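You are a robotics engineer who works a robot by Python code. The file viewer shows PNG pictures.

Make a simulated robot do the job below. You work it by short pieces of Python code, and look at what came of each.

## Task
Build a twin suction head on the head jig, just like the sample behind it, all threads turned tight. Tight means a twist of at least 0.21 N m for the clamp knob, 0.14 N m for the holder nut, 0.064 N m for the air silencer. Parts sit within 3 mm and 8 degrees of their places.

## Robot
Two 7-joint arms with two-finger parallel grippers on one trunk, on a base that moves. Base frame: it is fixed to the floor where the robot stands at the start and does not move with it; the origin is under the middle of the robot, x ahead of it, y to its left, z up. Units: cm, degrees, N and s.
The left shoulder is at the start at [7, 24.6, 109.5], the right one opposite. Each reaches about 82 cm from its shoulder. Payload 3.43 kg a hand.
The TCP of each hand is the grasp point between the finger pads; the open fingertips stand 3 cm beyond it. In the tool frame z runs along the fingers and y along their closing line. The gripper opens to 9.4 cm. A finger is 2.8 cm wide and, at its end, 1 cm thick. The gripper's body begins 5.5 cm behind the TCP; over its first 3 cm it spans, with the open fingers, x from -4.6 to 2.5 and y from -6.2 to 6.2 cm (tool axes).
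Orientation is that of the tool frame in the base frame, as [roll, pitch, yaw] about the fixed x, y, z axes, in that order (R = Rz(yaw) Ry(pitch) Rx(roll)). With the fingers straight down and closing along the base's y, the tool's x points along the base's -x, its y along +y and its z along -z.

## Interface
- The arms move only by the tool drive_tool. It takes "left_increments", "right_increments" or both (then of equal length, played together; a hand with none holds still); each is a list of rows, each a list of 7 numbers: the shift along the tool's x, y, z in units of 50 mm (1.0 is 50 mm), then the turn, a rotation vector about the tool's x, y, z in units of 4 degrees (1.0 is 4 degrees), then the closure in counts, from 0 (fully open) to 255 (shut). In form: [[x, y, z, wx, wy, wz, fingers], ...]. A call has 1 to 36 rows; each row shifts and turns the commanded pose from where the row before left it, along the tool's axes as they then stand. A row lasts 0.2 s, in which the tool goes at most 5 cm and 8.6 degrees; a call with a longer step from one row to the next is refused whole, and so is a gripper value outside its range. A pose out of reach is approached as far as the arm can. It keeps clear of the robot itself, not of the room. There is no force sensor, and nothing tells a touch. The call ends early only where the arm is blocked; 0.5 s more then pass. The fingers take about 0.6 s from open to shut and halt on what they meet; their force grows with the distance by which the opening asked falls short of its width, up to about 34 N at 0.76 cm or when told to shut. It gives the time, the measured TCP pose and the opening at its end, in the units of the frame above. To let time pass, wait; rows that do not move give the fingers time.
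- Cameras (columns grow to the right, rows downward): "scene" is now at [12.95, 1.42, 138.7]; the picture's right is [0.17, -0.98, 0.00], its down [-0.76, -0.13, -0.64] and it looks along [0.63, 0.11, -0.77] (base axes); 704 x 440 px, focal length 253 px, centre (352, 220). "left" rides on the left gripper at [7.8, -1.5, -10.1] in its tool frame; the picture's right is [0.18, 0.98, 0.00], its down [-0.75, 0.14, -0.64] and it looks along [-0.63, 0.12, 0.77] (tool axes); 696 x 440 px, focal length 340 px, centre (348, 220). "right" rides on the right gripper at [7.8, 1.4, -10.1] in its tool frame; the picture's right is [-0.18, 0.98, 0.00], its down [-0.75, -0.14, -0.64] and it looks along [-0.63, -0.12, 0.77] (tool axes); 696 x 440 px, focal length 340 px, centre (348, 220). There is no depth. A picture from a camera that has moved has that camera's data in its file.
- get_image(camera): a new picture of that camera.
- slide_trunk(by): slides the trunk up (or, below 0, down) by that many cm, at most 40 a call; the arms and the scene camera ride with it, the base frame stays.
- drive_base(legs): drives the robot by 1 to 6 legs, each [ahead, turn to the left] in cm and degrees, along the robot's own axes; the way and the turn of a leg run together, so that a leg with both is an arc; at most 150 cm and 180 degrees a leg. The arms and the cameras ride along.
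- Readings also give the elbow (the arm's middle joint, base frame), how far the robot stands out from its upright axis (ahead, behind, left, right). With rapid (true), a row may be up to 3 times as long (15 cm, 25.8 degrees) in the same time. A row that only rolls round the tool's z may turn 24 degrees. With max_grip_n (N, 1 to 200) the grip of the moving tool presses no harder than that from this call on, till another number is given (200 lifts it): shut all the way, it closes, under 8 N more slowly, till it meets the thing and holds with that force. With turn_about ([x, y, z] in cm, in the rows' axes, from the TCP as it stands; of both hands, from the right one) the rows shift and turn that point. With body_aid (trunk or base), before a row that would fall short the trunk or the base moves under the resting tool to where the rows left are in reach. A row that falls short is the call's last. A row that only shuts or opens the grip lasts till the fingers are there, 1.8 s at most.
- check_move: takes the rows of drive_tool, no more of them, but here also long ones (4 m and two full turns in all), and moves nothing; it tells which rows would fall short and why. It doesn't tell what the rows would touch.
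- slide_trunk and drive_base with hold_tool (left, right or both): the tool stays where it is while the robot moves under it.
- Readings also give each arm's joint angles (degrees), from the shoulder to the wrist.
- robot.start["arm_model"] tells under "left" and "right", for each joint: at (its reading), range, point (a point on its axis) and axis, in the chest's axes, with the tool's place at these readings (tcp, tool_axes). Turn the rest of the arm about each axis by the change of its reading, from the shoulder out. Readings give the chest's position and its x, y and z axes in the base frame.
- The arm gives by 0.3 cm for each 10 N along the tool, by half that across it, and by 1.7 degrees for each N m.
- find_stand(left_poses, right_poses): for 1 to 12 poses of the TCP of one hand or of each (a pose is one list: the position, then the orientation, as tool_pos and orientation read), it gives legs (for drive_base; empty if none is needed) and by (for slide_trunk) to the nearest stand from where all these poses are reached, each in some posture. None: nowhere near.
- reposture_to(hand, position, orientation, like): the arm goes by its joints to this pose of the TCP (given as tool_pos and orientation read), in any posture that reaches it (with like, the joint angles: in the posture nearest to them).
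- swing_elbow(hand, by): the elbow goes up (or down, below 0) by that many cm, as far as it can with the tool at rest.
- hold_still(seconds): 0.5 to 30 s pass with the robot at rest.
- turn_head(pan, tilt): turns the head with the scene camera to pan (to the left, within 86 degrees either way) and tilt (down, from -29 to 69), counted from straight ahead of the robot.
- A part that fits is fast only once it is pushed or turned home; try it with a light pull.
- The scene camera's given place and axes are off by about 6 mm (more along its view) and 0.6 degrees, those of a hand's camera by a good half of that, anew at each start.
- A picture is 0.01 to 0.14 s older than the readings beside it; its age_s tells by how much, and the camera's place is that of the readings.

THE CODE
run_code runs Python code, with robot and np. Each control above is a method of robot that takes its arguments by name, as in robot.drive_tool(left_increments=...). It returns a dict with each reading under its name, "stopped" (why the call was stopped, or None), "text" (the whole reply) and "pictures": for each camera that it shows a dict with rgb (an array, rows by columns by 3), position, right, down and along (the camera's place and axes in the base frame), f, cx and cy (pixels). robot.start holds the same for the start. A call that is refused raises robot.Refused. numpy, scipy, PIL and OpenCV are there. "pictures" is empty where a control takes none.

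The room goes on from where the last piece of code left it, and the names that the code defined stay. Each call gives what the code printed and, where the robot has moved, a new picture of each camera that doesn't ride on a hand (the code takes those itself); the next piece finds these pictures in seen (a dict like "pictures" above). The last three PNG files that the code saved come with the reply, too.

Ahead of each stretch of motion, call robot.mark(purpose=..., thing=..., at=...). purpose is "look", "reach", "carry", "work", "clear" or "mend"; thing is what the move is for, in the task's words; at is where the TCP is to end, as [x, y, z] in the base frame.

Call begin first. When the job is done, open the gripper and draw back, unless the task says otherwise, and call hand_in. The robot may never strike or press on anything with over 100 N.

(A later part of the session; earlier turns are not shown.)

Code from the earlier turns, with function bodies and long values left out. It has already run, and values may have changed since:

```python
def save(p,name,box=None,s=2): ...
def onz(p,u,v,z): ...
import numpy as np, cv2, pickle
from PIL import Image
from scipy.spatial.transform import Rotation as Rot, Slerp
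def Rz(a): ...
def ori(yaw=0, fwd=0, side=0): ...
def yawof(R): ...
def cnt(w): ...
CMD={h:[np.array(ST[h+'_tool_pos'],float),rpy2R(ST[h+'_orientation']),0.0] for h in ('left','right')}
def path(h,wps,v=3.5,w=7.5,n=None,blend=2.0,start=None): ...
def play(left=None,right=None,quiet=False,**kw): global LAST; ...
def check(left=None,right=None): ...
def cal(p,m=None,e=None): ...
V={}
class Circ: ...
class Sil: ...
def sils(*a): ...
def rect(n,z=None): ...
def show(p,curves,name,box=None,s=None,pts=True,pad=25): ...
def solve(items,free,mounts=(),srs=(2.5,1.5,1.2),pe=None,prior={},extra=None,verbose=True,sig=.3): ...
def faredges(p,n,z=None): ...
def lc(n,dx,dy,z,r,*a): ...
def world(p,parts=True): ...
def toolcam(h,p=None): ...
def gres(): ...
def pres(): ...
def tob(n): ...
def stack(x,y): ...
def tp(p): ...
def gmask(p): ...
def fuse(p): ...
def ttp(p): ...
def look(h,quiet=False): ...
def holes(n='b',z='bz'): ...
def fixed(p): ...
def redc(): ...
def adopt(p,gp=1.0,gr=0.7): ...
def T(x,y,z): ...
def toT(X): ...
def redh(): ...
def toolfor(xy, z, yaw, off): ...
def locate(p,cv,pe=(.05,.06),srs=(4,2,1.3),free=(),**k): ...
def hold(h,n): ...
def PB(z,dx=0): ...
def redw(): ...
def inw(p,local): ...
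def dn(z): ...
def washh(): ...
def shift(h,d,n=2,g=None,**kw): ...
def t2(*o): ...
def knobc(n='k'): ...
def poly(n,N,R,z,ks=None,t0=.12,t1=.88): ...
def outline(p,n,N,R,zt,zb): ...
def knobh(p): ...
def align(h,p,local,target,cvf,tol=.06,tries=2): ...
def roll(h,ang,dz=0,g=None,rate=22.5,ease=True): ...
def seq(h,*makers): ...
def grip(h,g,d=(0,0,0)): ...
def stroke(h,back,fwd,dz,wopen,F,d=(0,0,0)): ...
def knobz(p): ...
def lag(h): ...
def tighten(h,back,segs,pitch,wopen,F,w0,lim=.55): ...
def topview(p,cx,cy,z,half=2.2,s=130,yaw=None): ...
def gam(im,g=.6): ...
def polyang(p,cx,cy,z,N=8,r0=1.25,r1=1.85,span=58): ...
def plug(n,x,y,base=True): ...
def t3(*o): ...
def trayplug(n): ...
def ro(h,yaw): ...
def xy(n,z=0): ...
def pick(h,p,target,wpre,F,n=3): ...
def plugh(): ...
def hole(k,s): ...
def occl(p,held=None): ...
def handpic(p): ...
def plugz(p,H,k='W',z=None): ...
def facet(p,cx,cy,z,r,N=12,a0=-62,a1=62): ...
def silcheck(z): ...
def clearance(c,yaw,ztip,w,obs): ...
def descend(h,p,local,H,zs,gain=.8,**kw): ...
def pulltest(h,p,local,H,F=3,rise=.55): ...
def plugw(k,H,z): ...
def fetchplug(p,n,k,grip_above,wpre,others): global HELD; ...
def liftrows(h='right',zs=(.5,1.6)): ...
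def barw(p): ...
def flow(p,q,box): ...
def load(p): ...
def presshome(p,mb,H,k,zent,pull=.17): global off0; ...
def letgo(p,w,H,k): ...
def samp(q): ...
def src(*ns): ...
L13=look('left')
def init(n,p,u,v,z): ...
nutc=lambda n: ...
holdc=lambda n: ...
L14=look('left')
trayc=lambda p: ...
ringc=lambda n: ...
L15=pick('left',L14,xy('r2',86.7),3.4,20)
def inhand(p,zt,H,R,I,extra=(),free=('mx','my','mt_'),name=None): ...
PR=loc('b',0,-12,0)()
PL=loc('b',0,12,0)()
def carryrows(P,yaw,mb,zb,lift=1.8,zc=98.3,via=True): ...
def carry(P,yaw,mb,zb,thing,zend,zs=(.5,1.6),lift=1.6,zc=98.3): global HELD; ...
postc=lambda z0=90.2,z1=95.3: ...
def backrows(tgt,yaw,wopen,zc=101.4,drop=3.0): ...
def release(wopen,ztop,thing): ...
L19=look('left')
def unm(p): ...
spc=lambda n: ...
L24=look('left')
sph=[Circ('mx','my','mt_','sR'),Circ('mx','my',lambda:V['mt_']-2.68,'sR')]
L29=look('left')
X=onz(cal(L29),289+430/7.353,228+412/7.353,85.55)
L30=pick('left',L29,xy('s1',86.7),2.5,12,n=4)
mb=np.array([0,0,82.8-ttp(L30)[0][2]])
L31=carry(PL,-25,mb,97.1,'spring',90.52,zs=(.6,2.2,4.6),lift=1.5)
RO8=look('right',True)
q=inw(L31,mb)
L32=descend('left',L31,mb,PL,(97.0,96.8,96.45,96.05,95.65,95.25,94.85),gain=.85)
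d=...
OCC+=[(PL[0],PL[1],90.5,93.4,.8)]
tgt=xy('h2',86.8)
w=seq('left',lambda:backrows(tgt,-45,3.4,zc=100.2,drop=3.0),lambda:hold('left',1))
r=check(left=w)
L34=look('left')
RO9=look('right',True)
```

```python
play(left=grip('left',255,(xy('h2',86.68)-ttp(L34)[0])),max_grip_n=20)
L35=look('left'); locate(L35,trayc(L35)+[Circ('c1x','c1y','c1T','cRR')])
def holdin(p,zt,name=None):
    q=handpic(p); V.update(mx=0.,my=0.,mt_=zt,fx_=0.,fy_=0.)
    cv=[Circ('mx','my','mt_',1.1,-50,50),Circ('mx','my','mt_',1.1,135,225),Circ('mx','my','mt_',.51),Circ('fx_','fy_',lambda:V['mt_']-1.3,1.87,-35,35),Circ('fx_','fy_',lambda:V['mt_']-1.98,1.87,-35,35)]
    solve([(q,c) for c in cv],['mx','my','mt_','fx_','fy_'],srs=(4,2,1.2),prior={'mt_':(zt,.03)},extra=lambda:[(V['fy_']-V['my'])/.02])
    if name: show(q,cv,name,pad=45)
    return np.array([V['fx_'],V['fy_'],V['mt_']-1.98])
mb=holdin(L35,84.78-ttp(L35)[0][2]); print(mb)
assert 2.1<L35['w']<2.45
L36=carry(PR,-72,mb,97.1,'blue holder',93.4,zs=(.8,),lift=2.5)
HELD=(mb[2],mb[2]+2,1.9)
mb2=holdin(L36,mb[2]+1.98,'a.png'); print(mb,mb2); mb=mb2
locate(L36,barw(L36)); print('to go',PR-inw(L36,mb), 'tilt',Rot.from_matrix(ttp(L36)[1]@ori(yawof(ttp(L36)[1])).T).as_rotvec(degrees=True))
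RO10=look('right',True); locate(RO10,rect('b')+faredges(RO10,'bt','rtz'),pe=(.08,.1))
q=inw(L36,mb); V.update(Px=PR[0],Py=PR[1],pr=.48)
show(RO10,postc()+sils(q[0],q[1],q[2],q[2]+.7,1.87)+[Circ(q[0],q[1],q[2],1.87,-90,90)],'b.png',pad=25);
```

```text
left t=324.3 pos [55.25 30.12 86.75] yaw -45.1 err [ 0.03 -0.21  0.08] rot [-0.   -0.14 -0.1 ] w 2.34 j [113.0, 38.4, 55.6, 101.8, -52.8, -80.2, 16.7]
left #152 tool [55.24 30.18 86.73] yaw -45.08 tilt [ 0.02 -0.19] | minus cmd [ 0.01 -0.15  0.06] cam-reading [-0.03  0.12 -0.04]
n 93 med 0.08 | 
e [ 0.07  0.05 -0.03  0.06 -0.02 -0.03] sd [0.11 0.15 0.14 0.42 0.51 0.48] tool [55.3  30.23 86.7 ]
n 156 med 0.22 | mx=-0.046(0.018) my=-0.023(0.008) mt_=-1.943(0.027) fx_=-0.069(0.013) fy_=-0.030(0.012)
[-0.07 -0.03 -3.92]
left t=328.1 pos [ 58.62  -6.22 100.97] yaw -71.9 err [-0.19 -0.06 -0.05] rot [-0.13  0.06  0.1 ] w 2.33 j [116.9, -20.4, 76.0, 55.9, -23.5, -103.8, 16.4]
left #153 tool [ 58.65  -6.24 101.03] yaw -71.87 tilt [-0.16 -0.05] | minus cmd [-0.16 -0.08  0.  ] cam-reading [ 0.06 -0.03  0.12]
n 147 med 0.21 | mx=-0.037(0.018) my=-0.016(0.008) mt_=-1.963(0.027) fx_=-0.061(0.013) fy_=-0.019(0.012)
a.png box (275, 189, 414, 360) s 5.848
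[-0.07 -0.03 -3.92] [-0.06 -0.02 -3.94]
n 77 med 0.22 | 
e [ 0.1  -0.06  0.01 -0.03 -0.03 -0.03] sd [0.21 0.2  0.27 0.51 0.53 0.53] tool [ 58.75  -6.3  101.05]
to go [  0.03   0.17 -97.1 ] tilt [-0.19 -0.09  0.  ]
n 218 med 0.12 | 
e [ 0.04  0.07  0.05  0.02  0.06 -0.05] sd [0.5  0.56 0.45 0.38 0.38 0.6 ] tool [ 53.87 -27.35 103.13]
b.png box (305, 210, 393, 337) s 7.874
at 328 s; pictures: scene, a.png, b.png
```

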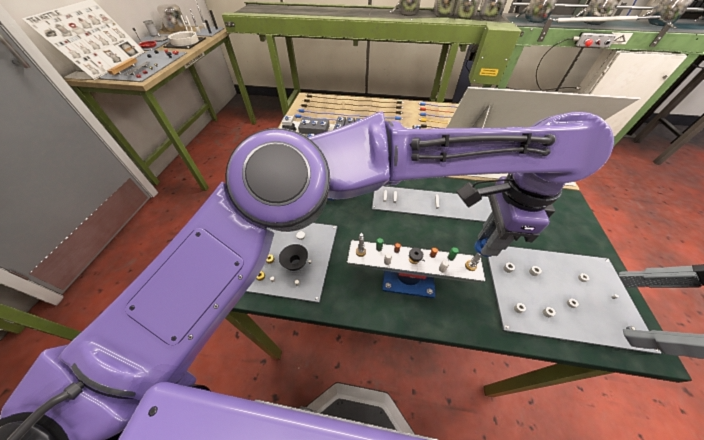

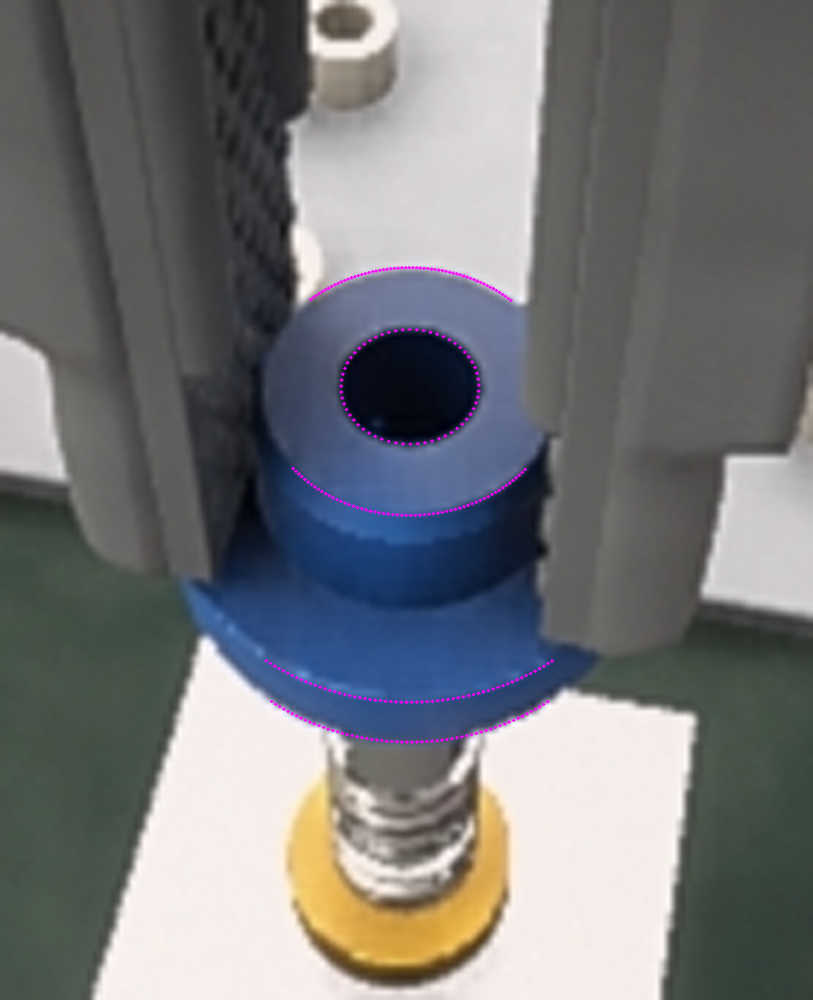

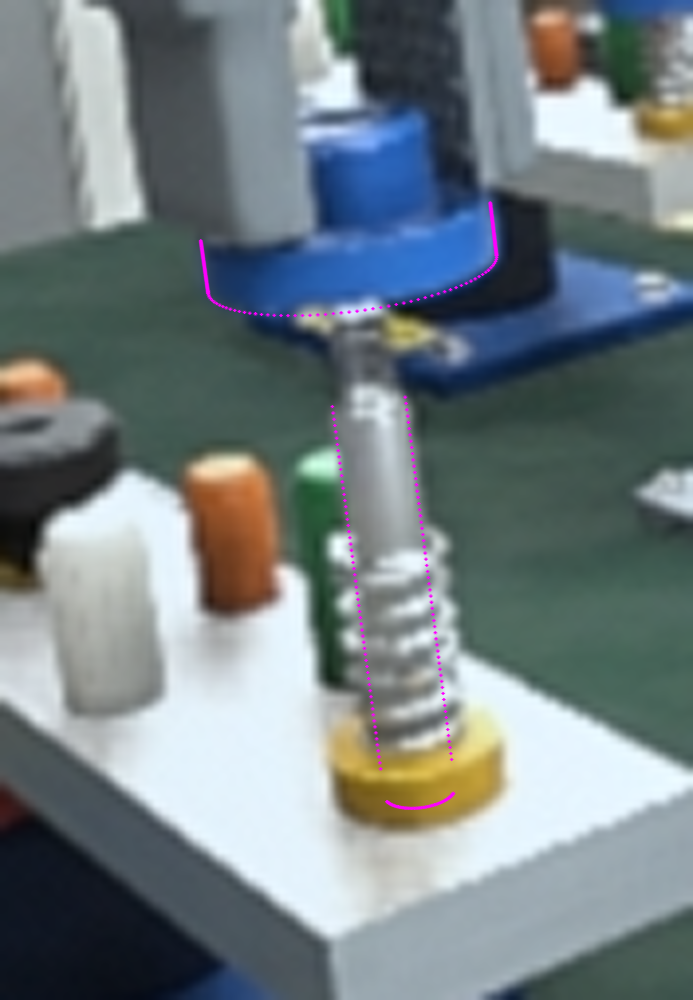

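```python
off0=ttp(L36)[0]-CMD['left'][0]
L37=descend('left',L36,mb,PR,(97.0,96.75,96.4,96.05,95.8),gain=.9); d=load(L37)
if d[2]<.25:
    L38=descend('left',L37,mb,PR,(95.7,95.4,95.05,94.7,94.3,93.9,93.55,93.35),gain=.8); d=load(L38)
    print(holdin(L38,mb[2]+1.98,'a.png'))
    RO11=look('right',True); locate(RO11,rect('b')+faredges(RO11,'bt','rtz'),pe=(.08,.1))
    V['hB']=93.4; cv=[Circ(PR[0],PR[1],'hB',1.87,-80,80),Circ(PR[0],PR[1],lambda:V['hB']+.7,1.87,-10,70)]
    solve([(RO11,c) for c in cv],['hB'],srs=(3,1.5))
    show(RO11,cv,'b.png',pad=45);
```

```text
e [ 0.03 -0.1   0.05 -0.07 -0.   -0.02] sd [0.2  0.19 0.29 0.54 0.53 0.55] tool [58.77 -6.1  99.74]
aim 95.8 is 95.79 off [-0.02  0.04] w 2.33
   load N [-1.  4. -0.]
e [ 0.12 -0.07 -0.01 -0.05 -0.03 -0.01] sd [0.21 0.18 0.43 0.55 0.54 0.56] tool [58.76 -6.14 97.39]
aim 93.35 is 93.45 off [-0.02  0.  ] w 2.33
   load N [-2.  3.  3.]
n 128 med 0.19 | mx=-0.008(0.018) my=-0.028(0.008) mt_=-1.979(0.027) fx_=-0.055(0.013) fy_=-0.020(0.011)
a.png box (275, 189, 414, 360) s 5.848
[-0.05 -0.02 -3.96]
n 208 med 0.12 | 
e [ 0.03  0.09  0.06  0.03  0.07 -0.06] sd [0.51 0.56 0.45 0.37 0.38 0.6 ] tool [ 53.88 -27.38 103.11]
n 31 med 0.62 | hB=93.591(0.016)
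b.png box (291, 225, 416, 328) s 9.709
at 332 s; pictures: scene, a.png, b.png
```

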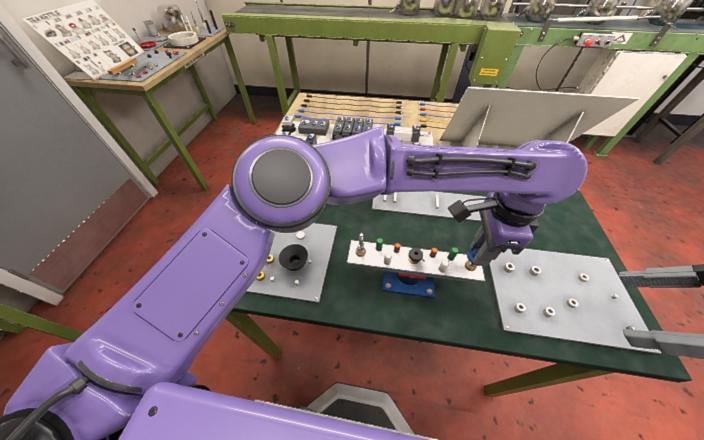

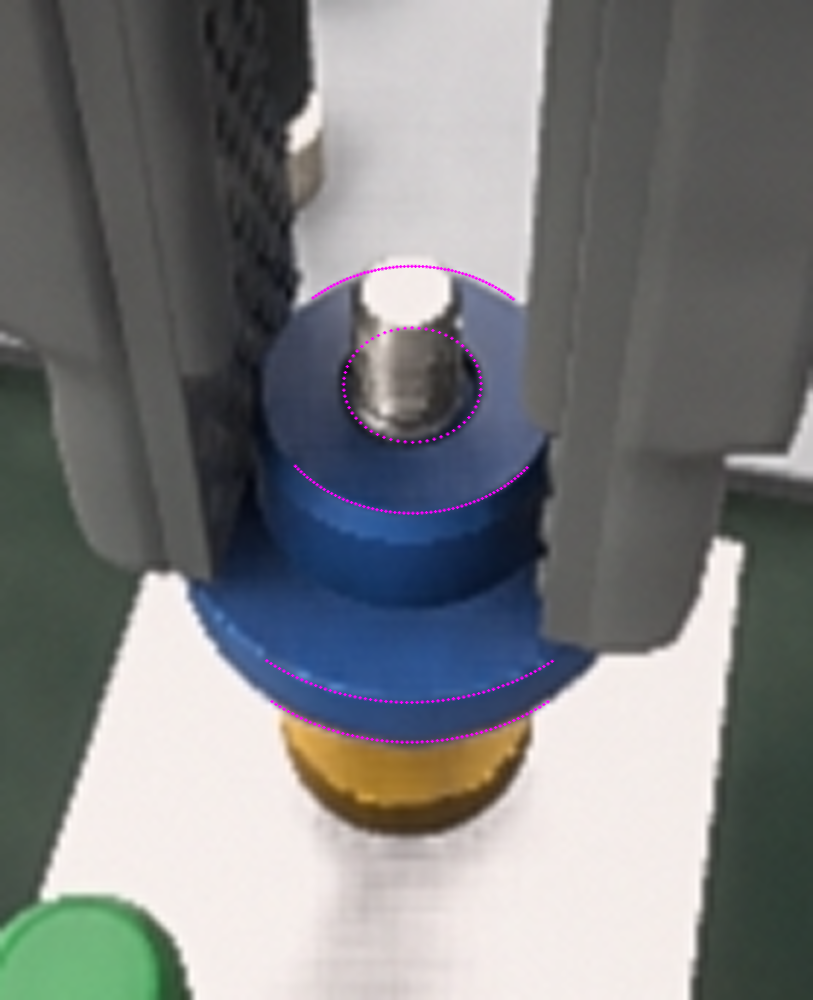

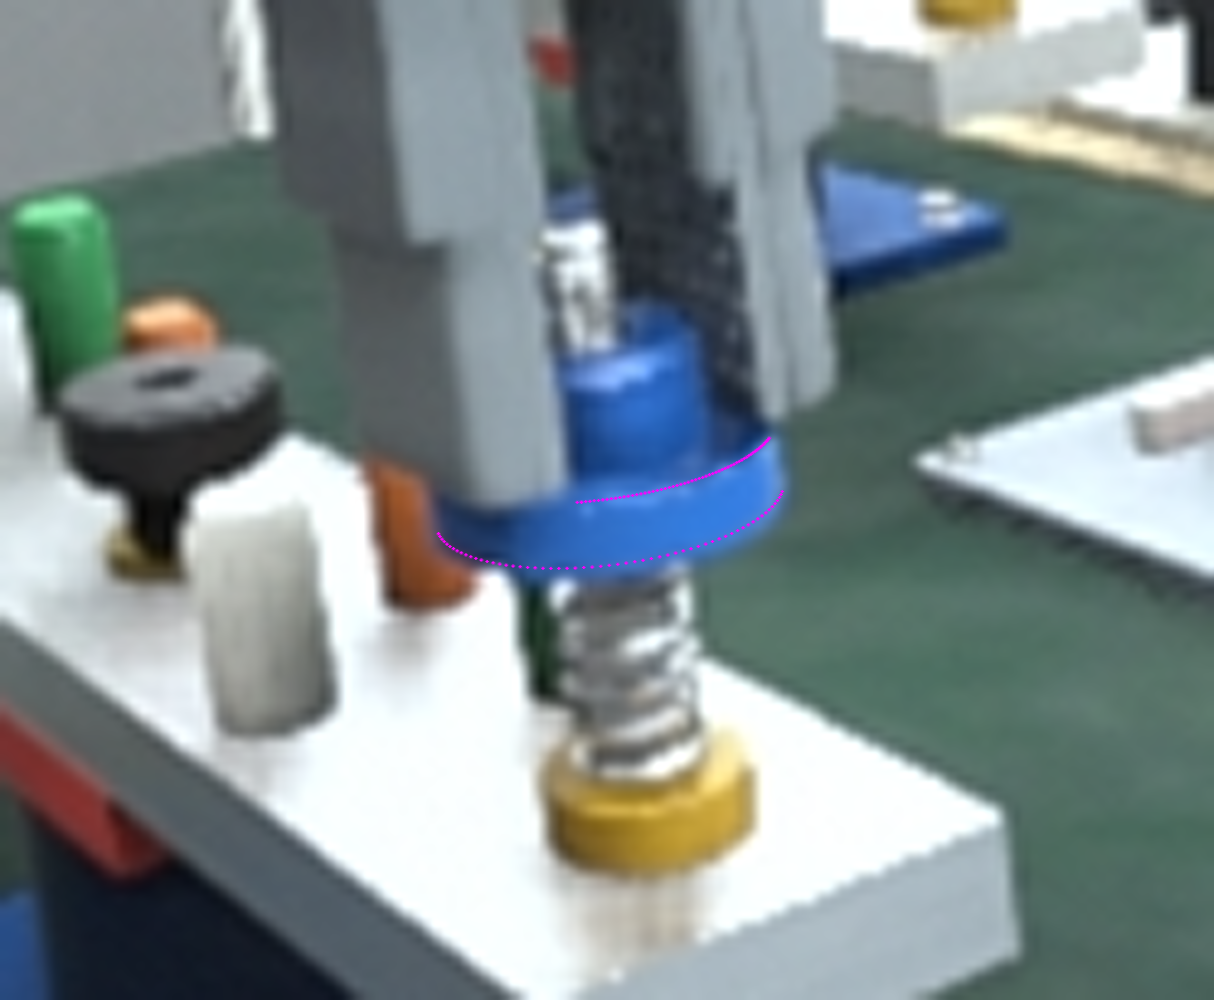

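```python
robot.mark(purpose='work',thing='blue holder',at=[float(x) for x in ttp(L38)[0]])
shift('left',(0,0,-.3),n=2)
L39=look('left',True); locate(L39,barw(L39),verbose=False,srs=(3,1.3)); print(inw(L39,mb)); load(L39)
print(holdin(L39,mb[2]+1.98))
RO12=look('right',True); print('holder px',flow(RO11,RO12,(345,270,375,288)),'bar px',flow(RO11,RO12,(335,310,400,345)))
```

```text
e [ 0.05 -0.03 -0.02 -0.03  0.   -0.01] sd [0.21 0.18 0.43 0.55 0.54 0.56] tool [58.79 -6.15 97.22]
[58.77 -6.11 93.28]
   load N [-1.  2.  7.]
n 119 med 0.19 | mx=-0.010(0.018) my=-0.031(0.007) mt_=-1.979(0.028) fx_=-0.054(0.013) fy_=-0.022(0.012)
[-0.05 -0.02 -3.96]
holder px [0.56 0.71] bar px [0.58 0.27]
at 332 s; pictures: scene
```

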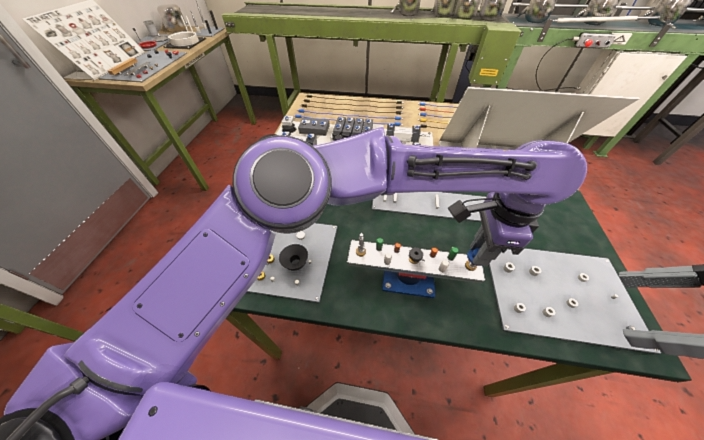

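```python
print('left cam, green plug px',flow(L38,L39,(270,330,330,420)))
pegs=[t3((L13,895/2.5,721/2.5),(L29,385/2.5,817/2.5)),t3((L24,1251/2.5,671/2.5),(L29,133/2.5,708/2.5)),t3((L13,1077/2.5,953/2.5),(L14,1313/2.5,791/2.5)),t3((L14,1334/2.5,570/2.5),(L19,1648/2.5,555/2.5)),t3((L13,1307/2.5,999/2.5),(L14,1668/2.5,851/2.5))]
print([np.round(toT(p),2) for p in pegs])
TOB=lambda *ex:[(p[0],p[1],82.8,p[2],.42) for p in pegs]+[(V[n+'x'],V[n+'y'],82.8,z,r) for n,z,r in (('c1',86.6,3.5),('c2',86.6,3.5),('n1',84,1.1),('n2',84,1.1),('h1',84.8,1.9),('r1',84,.75),('r2',84,.75)) if n not in ex]
print('h1',[(y,float(round(clearance(xy('h1',0),y,83.6,3.4,TOB('h1')),2))) for y in range(-120,61,15)])
for n in ('n1','n2'): print(n,[(y,float(round(clearance(xy(n,0),y,82.9,3.2,TOB('h1',n)),2))) for y in range(-120,121,15)])
c=CMD['left'][0]
robot.mark(purpose='clear',thing='blue holder',at=[float(c[0]),float(c[1]),101.0])
play(left=seq('left',lambda:grip('left',cnt(3.4),(0,0,.35)),lambda:path('left',[(np.r_[c[:2],101.0],None,None)],v=3.0)),quiet=True)
OCC+=[(PR[0],PR[1],93.4,94.15,1.9),(PR[0],PR[1],94.1,95.45,1.2)]
```

```text
left cam, green plug px [-0.08 -0.47]
[array([-0.46, 38.07, 83.73]), array([-0.51, 44.98, 83.84]), array([-6.51, 32.08, 83.81]), array([-0.6 , 30.68, 83.52]), array([-6.64, 26.26, 84.09])]
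h1 [(-120, -0.26), (-105, 0.09), (-90, 0.71), (-75, 1.14), (-60, 1.16), (-45, 0.91), (-30, 0.43), (-15, 0.55), (0, 0.21), (15, -0.31), (30, -0.07), (45, -0.05), (60, -0.26)]
n1 [(-120, 0.55), (-105, 0.47), (-90, 0.72), (-75, 0.78), (-60, 0.52), (-45, 0.6), (-30, 0.28), (-15, -0.41), (0, -0.2), (15, -0.14), (30, -0.29), (45, -0.08), (60, 0.55), (75, 0.47), (90, 0.72), (105, 0.78), (120, 0.52)]
n2 [(-120, -0.05), (-105, 0.47), (-90, 0.72), (-75, 0.78), (-60, 0.52), (-45, 0.6), (-30, 0.07), (-15, -0.55), (0, -0.71), (15, -0.48), (30, -0.65), (45, -0.64), (60, -0.05), (75, 0.47), (90, 0.72), (105, 0.78), (120, 0.52)]
at 333 s; pictures: scene
```

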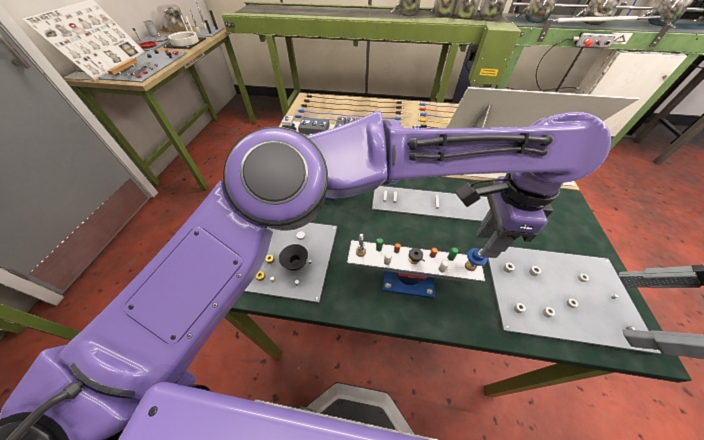

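```python
tgt=xy('h1',86.8)
w=seq('left',lambda:backrows(tgt,-66,3.3,zc=101.3,drop=4.5),lambda:hold('left',1))
print(np.round([np.r_[toT(q[0]),yawof(q[1])] for q in w],1)[8:]); r=check(left=w)
assert 'every row is in reach' in r['text']
robot.mark(purpose='reach',thing='blue holder',at=[float(x) for x in tgt])
play(left=w)
L40=look('left'); locate(L40,trayc(L40)+holdc('h1')+nutc('n1')+nutc('n2')); print('to go',xy('h1',86.68)-ttp(L40)[0])
save(L40,'a.png',s=2.5); RO13=look('right',True); save(RO13,'c.png',box=(260,180,440,360),s=5)
```

```text
[[ -0.8  16.5 101.3 -68.8]
 [ -1.   19.9 100.9 -68.4]
 [ -1.1  23.3 100.  -68. ]
 [ -1.2  26.6  99.  -67.6]
 [ -1.3  30.   98.1 -67.1]
 [ -1.4  33.3  97.1 -66.7]
 [ -1.5  36.5  95.8 -66.4]
 [ -1.6  39.   93.4 -66.2]
 [ -1.7  41.   90.8 -66. ]
 [ -1.7  41.1  88.  -66. ]
 [ -1.7  41.1  86.8 -66. ]
 [ -1.7  41.1  86.8 -66. ]]
every row is in reach
left t=337.7 pos [41.14 44.25 86.74] yaw -66.2 err [-0.2   0.14 -0.06] rot [-0.01 -0.22 -0.2 ] w 3.37 j [118.5, 82.2, 53.4, 123.4, -62.2, -96.9, -12.8]
left #160 tool [41.15 44.21 86.7 ] yaw -66.16 tilt [-0.01 -0.24] | minus cmd [-0.18  0.09 -0.1 ] cam-reading [ 0.03 -0.09 -0.09]
n 378 med 0.28 | 
e [-0.01 -0.13  0.11  0.03 -0.09 -0.02] sd [0.12 0.13 0.1  0.41 0.4  0.3 ] tool [41.16 44.08 86.81]
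to go [ 0.18  0.03 -0.13]
at 338 s; pictures: scene, a.png, c.png
```

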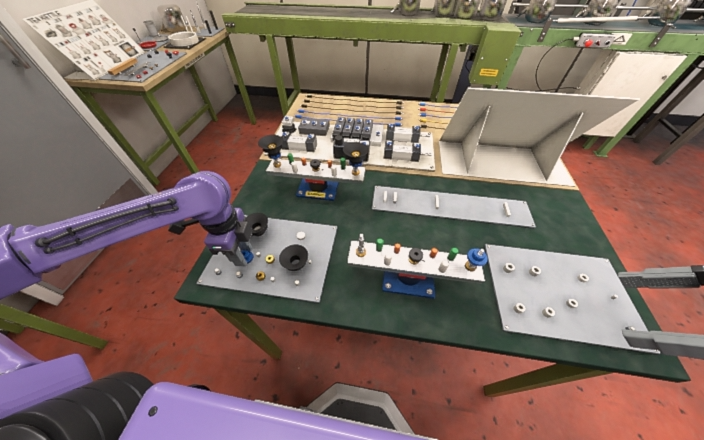

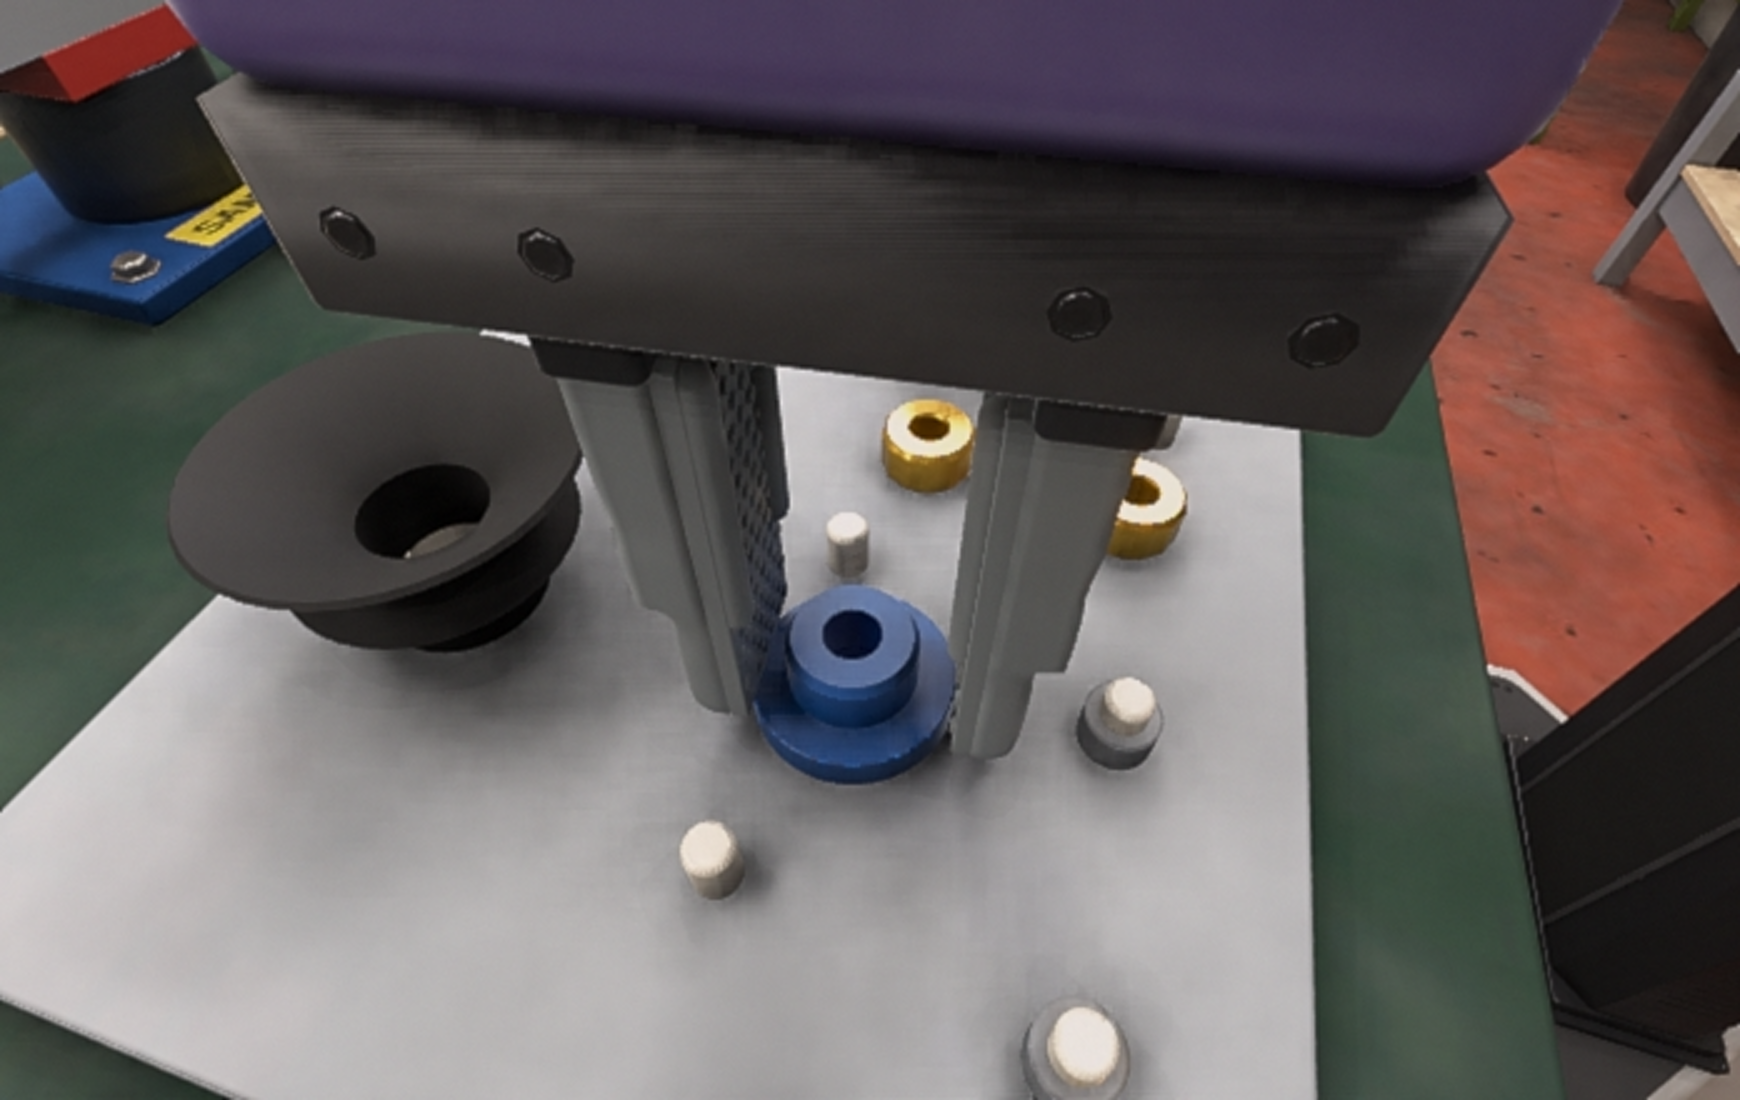

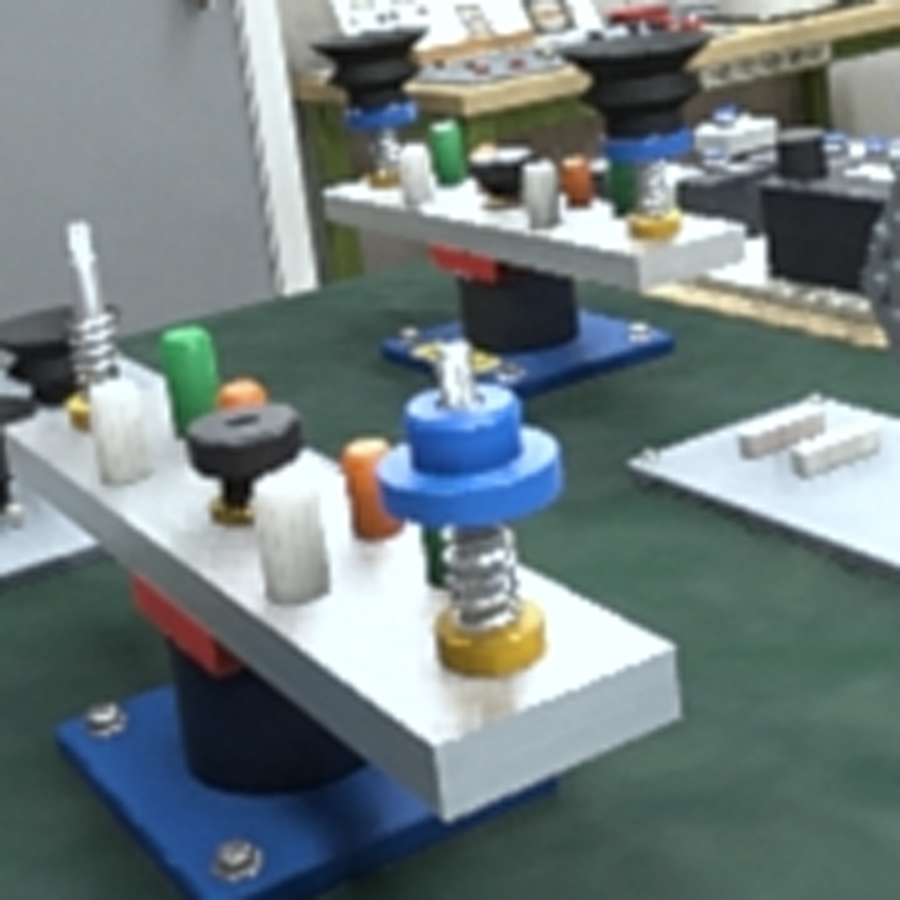

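```python
play(left=grip('left',255,(xy('h1',86.68)-ttp(L40)[0])*.8),max_grip_n=20)
L41=look('left'); locate(L41,trayc(L41)+nutc('n1')+nutc('n2')+[Circ('c2x','c2y','c2T','cRR')])
mb=holdin(L41,84.78-ttp(L41)[0][2]); print(mb)
assert 2.1<L41['w']<2.45
L42=carry(PL,-50,mb,97.1,'blue holder',93.4,zs=(.8,),lift=2.5)
HELD=(mb[2],mb[2]+2,1.9)
mb2=holdin(L42,mb[2]+1.98,'a.png'); print(mb,mb2); mb=mb2
locate(L42,barw(L42)); print('to go',PL-inw(L42,mb))
RO14=look('right',True); locate(RO14,rect('b')+faredges(RO14,'bt','rtz'),pe=(.08,.1))
q=inw(L42,mb); V.update(Px=PL[0],Py=PL[1],pr=.48)
show(RO14,postc()+sils(q[0],q[1],q[2],q[2]+.7,1.87)+[Circ(q[0],q[1],q[2],1.87,-90,90)],'b.png',pad=25);
```

```text
left t=338.6 pos [41.34 44.08 86.94] yaw -66.3 err [-0.14 -0.06  0.24] rot [ 0.07 -0.41 -0.3 ] w 2.24 j [118.4, 81.8, 53.4, 123.1, -62.4, -96.4, -12.9]
left #162 tool [41.33 44.02 86.85] yaw -66.24 tilt [ 0.1 -0.4] | minus cmd [-0.15 -0.12  0.16] cam-reading [-0.03 -0.11 -0.18]
n 179 med 0.32 | 
e [ 0.02  0.04 -0.11  0.01 -0.07 -0.01] sd [0.14 0.17 0.1  0.44 0.42 0.33] tool [41.36 44.06 86.75]
n 156 med 0.24 | mx=-0.014(0.018) my=-0.021(0.008) mt_=-1.986(0.027) fx_=-0.033(0.013) fy_=-0.025(0.012)
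[-0.03 -0.02 -3.97]
left t=341.9 pos [ 51.43  16.63 101.05] yaw -50.4 err [-0.23 -0.18 -0.02] rot [ 0.13 -0.15 -0.4 ] w 2.24 j [126.9, 26.5, 68.5, 106.4, -30.9, -94.3, 32.2]
left #163 tool [ 51.46  16.63 101.02] yaw -50.40 tilt [ 0.07 -0.14] | minus cmd [-0.2  -0.18 -0.04] cam-reading [ 0.06 -0.   -0.06]
n 149 med 0.22 | mx=-0.003(0.018) my=-0.018(0.008) mt_=-2.003(0.026) fx_=-0.017(0.013) fy_=-0.019(0.012)
a.png box (275, 189, 414, 360) s 5.848
[-0.03 -0.02 -3.97] [-0.02 -0.02 -3.98]
n 118 med 0.07 | 
e [ 0.    0.01 -0.01  0.    0.    0.03] sd [0.25 0.22 0.38 0.55 0.54 0.45] tool [ 51.46  16.64 101.01]
to go [  0.17   0.17 -97.03]
n 200 med 0.11 | 
e [-0.07  0.12  0.07  0.01  0.07  0.07] sd [0.5  0.56 0.45 0.37 0.38 0.6 ] tool [ 53.88 -27.41 103.16]
b.png box (235, 190, 309, 289) s 10
at 342 s; pictures: scene, a.png, b.png
```

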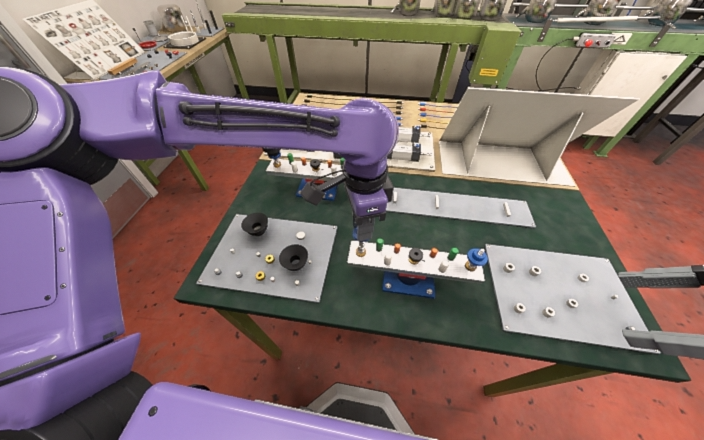

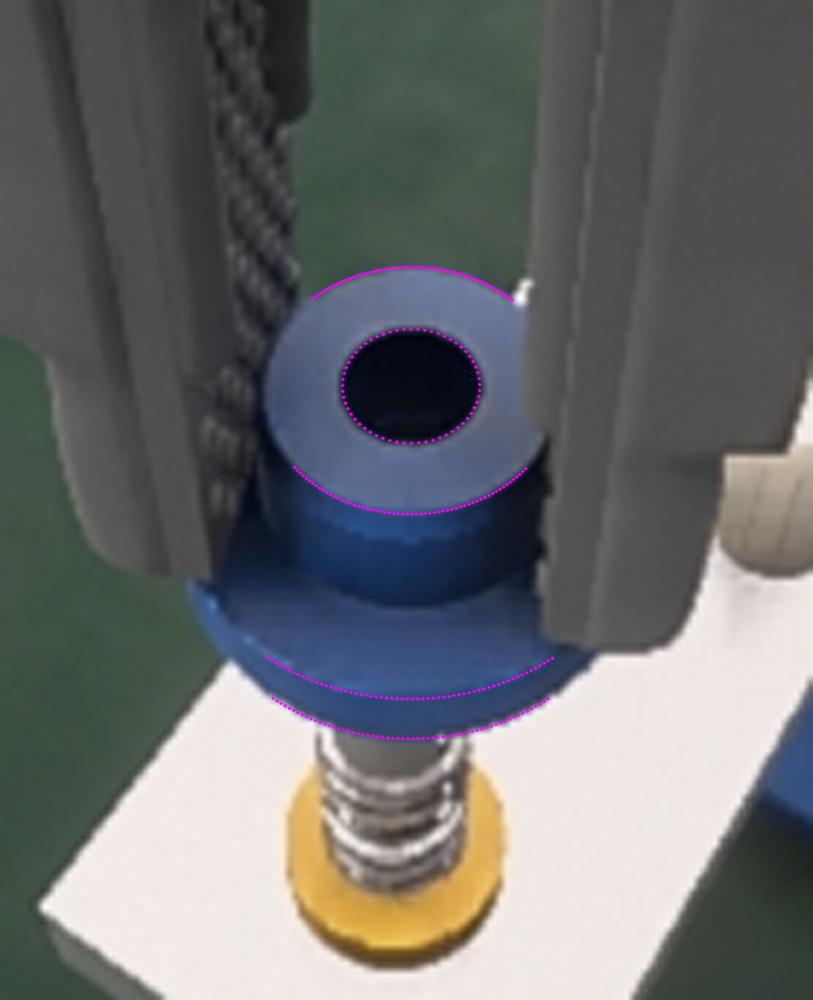

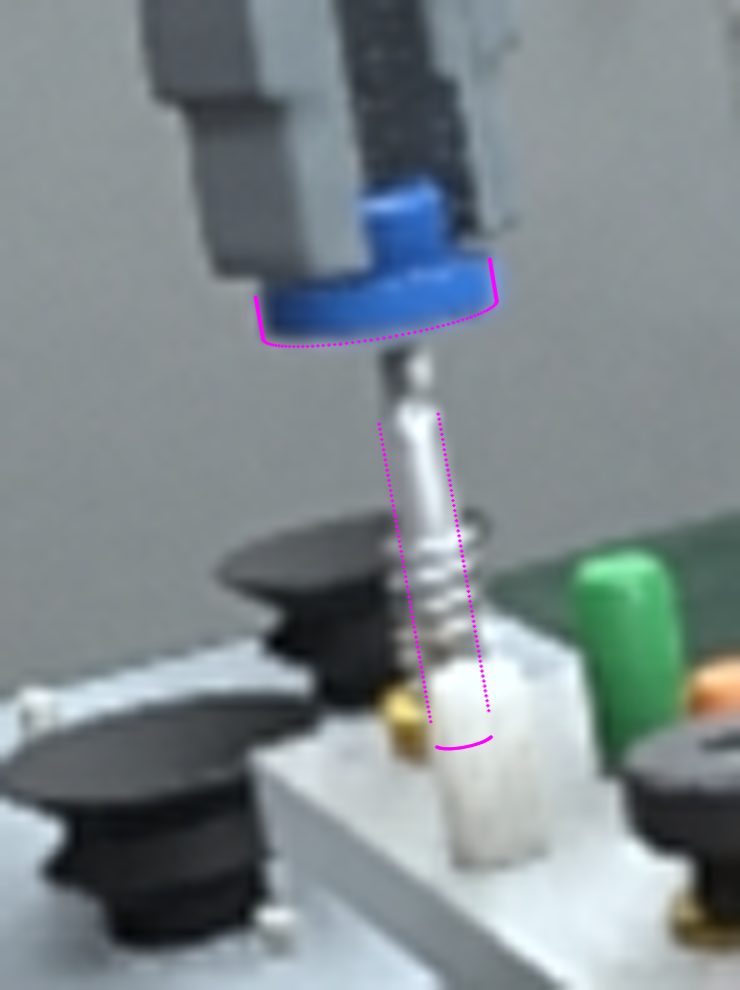

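```python
L43=descend('left',L42,mb,PL,(96.9,96.8),gain=.9)
off0=ttp(L43)[0]-CMD['left'][0]
L44=descend('left',L43,mb,PL,(96.7,96.4,96.05,95.8),gain=.8); d=load(L44)
if d[2]<.25:
    L45=descend('left',L44,mb,PL,(95.7,95.4,95.05,94.7,94.3,93.9,93.55,93.3,93.15),gain=.8); d=load(L45)
    print(holdin(L45,mb[2]+1.98,'a.png'))
    RO15=look('right',True); locate(RO15,rect('b')+faredges(RO15,'bt','rtz'),pe=(.08,.1))
    cv=[Circ(P[0],P[1],z,1.87,-80,80) for P in (PL,PR) for z in (93.43,94.13)]
    show(RO15,cv,'b.png',pad=25);
```

```text
e [ 0.   -0.04 -0.02 -0.02  0.    0.02] sd [0.24 0.22 0.38 0.55 0.54 0.45] tool [ 51.67  16.89 100.81]
aim 96.8 is 96.83 off [0.03 0.07] w 2.24
e [ 0.07 -0.03 -0.01 -0.02 -0.03  0.05] sd [0.24 0.21 0.38 0.55 0.55 0.45] tool [51.64 16.76 99.77]
aim 95.8 is 95.79 off [-0.   -0.05] w 2.24
   load N [-1. -4. -0.]
e [ 0.03 -0.01  0.01 -0.   -0.02  0.01] sd [0.22 0.22 0.49 0.56 0.56 0.48] tool [51.67 16.85 97.33]
aim 93.15 is 93.34 off [0.04 0.04] w 2.24
   load N [ 2. -1.  6.]
n 128 med 0.27 | mx=0.012(0.018) my=-0.013(0.008) mt_=-2.006(0.027) fx_=-0.019(0.013) fy_=-0.020(0.012)
a.png box (275, 189, 414, 360) s 5.848
[-0.02 -0.02 -3.99]
n 198 med 0.12 | 
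e [-0.07  0.14  0.08  0.01  0.07  0.07] sd [0.51 0.56 0.45 0.38 0.38 0.6 ] tool [ 53.86 -27.42 103.16]
b.png box (240, 212, 396, 310) s 9.615
at 346 s; pictures: scene, a.png, b.png
```

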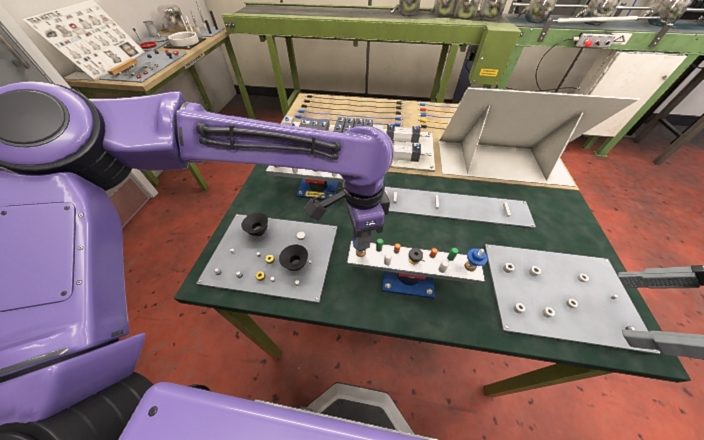

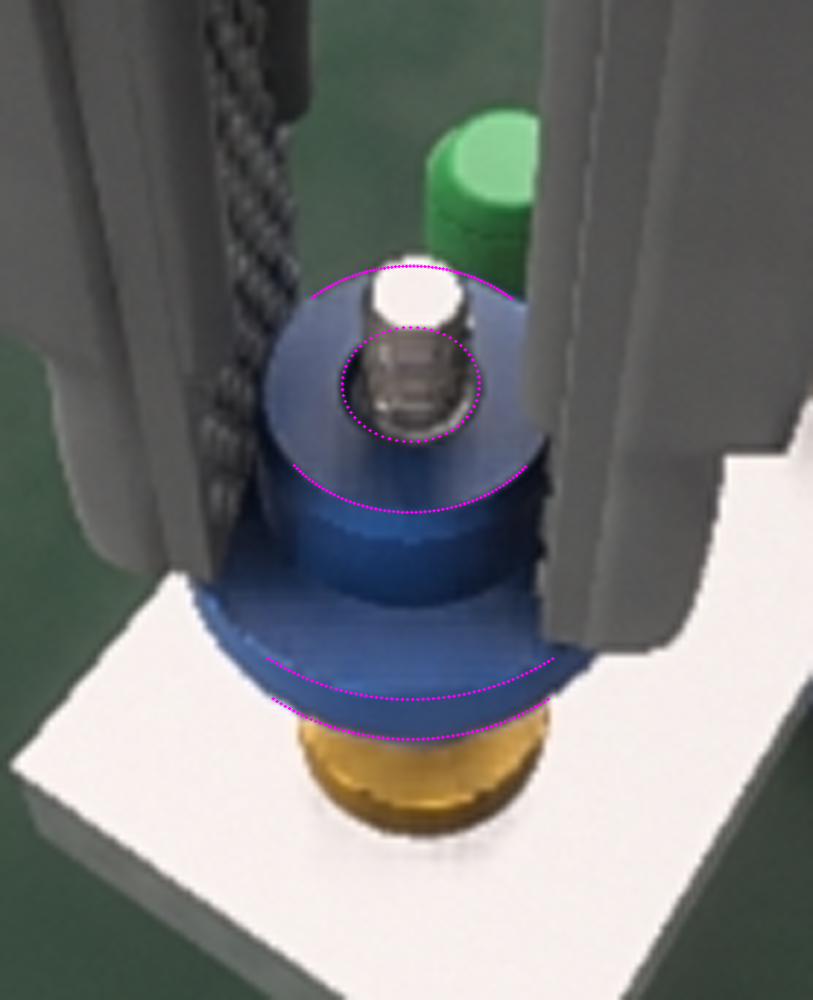

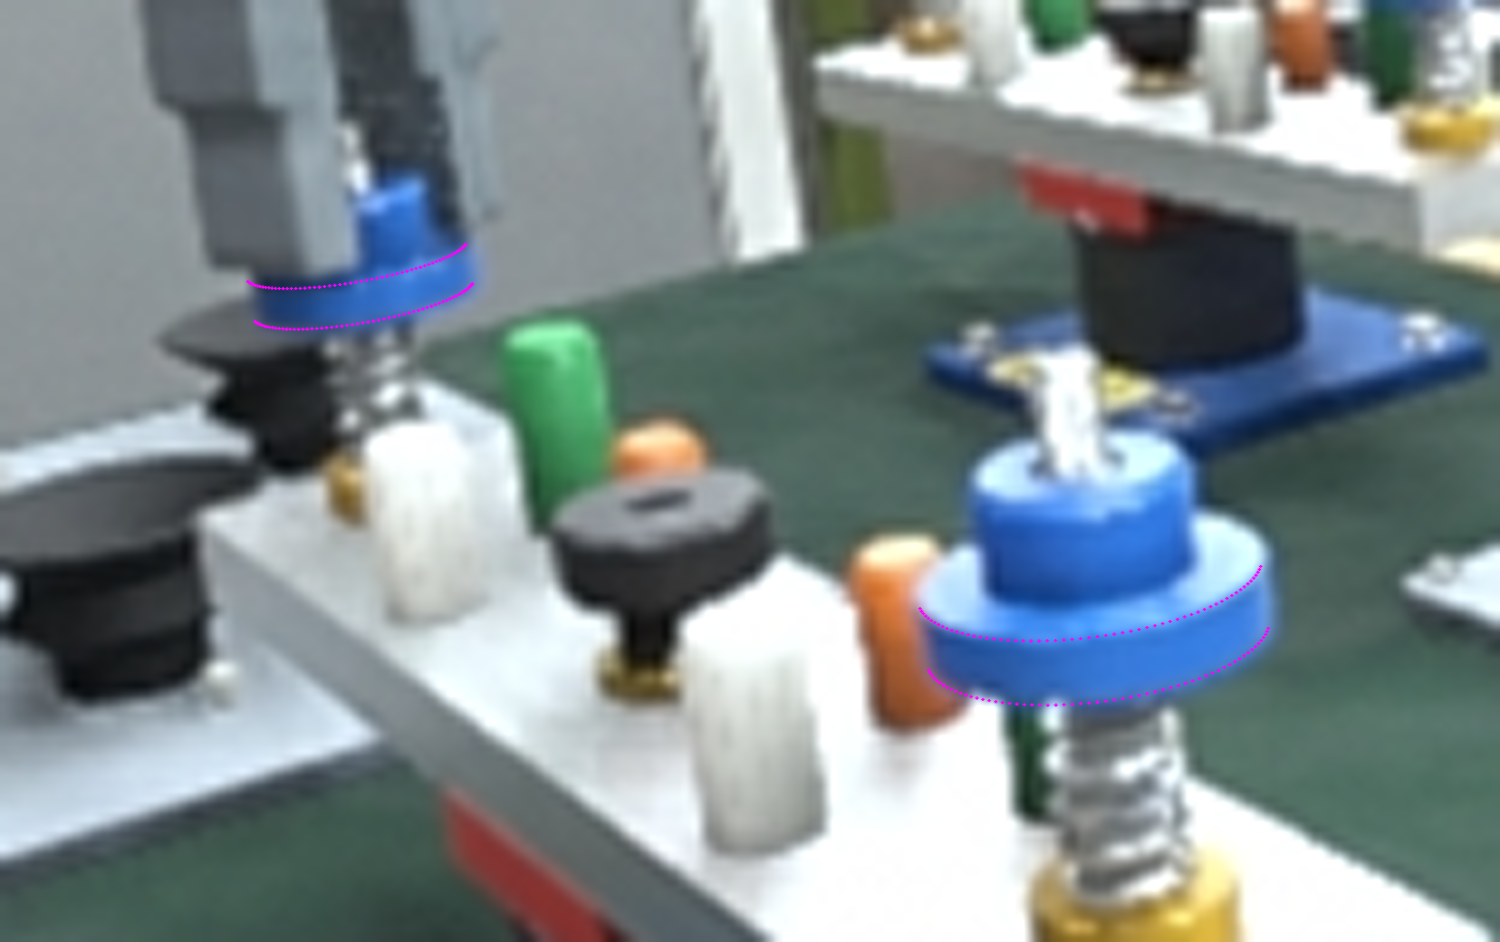

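```python
am=robot.start['arm_model']['left']; print([ (j['range']) for j in (am['joints'] if 'joints' in am else am) if isinstance(j,dict)] if not isinstance(am,dict) or 'joints' in am else {k:(v['range'] if isinstance(v,dict) and 'range' in v else None) for k,v in am.items()})
nutc=lambda n:[Circ(n+'x',n+'y','nTz','nRR'),Circ(n+'x',n+'y','nTz','nI'),Circ(n+'x',n+'y',82.8,'nRB',-50,50)]
V['nRB']=1.03
it=[(p,c) for p in (L13,L14,L15,L19,L29,L40) for n in ('n1','n2') for c in nutc(n)]
solve(it,['n1x','n1y','n2x','n2y','nTz','nRR','nI','nRB'],srs=(2,1.2))
for n in ('n1','n2'): print(n,toT(xy(n,0)),[(y,float(round(clearance(xy(n,0),y,83.0,3.0,TOB('h1',n)),2))) for y in range(-100,-39,10)])
ims=[topview(p,V[n+'x'],V[n+'y'],84.0,half=1.6,yaw=0) for n in ('n1','n2') for p in (L13,L15,L19,L29)]
Image.fromarray(np.vstack([np.hstack(ims[:4]),np.hstack(ims[4:])])).save('a.png')
for n in ('n1','n2'):
    for p in (L14,L15,L19): facet(p,V[n+'x'],V[n+'y'],82.85,1.05,a0=-55,a1=55)
```

```text
{'at': None, 'range': None, 'point': None, 'axis': None, 'slides': None, 'tcp': None, 'tool_axes': None}
n 1013 med 0.19 | n1x=38.781(0.004) n1y=37.171(0.003) n2x=43.538(0.004) n2y=37.998(0.003) nTz=83.962(0.005) nRR=0.969(0.003) nI=0.473(0.003) nRB=1.009(0.004)
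n1 [-6.17 35.25  0.  ] [(-100, 0.63), (-90, 0.84), (-80, 0.91), (-70, 0.83), (-60, 0.63), (-50, 0.59), (-40, 0.65)]
n2 [-1.38 34.62  0.  ] [(-100, 0.63), (-90, 0.84), (-80, 0.91), (-70, 0.83), (-60, 0.63), (-50, 0.59), (-40, 0.56)]
  facet world 8.1 in grip 20.8 amp 0.0170 rms 0.0070
  facet world 4.4 in grip 17.1 amp 0.0085 rms 0.0149
  facet world 18.2 in grip 1.0 amp 0.0082 rms 0.0146
  facet world 21.7 in grip 4.4 amp 0.0010 rms 0.0108
  facet world 27.5 in grip 10.2 amp 0.0057 rms 0.0093
  facet world 27.1 in grip 9.9 amp 0.0110 rms 0.0093
at 346 s; pictures: a.png
```

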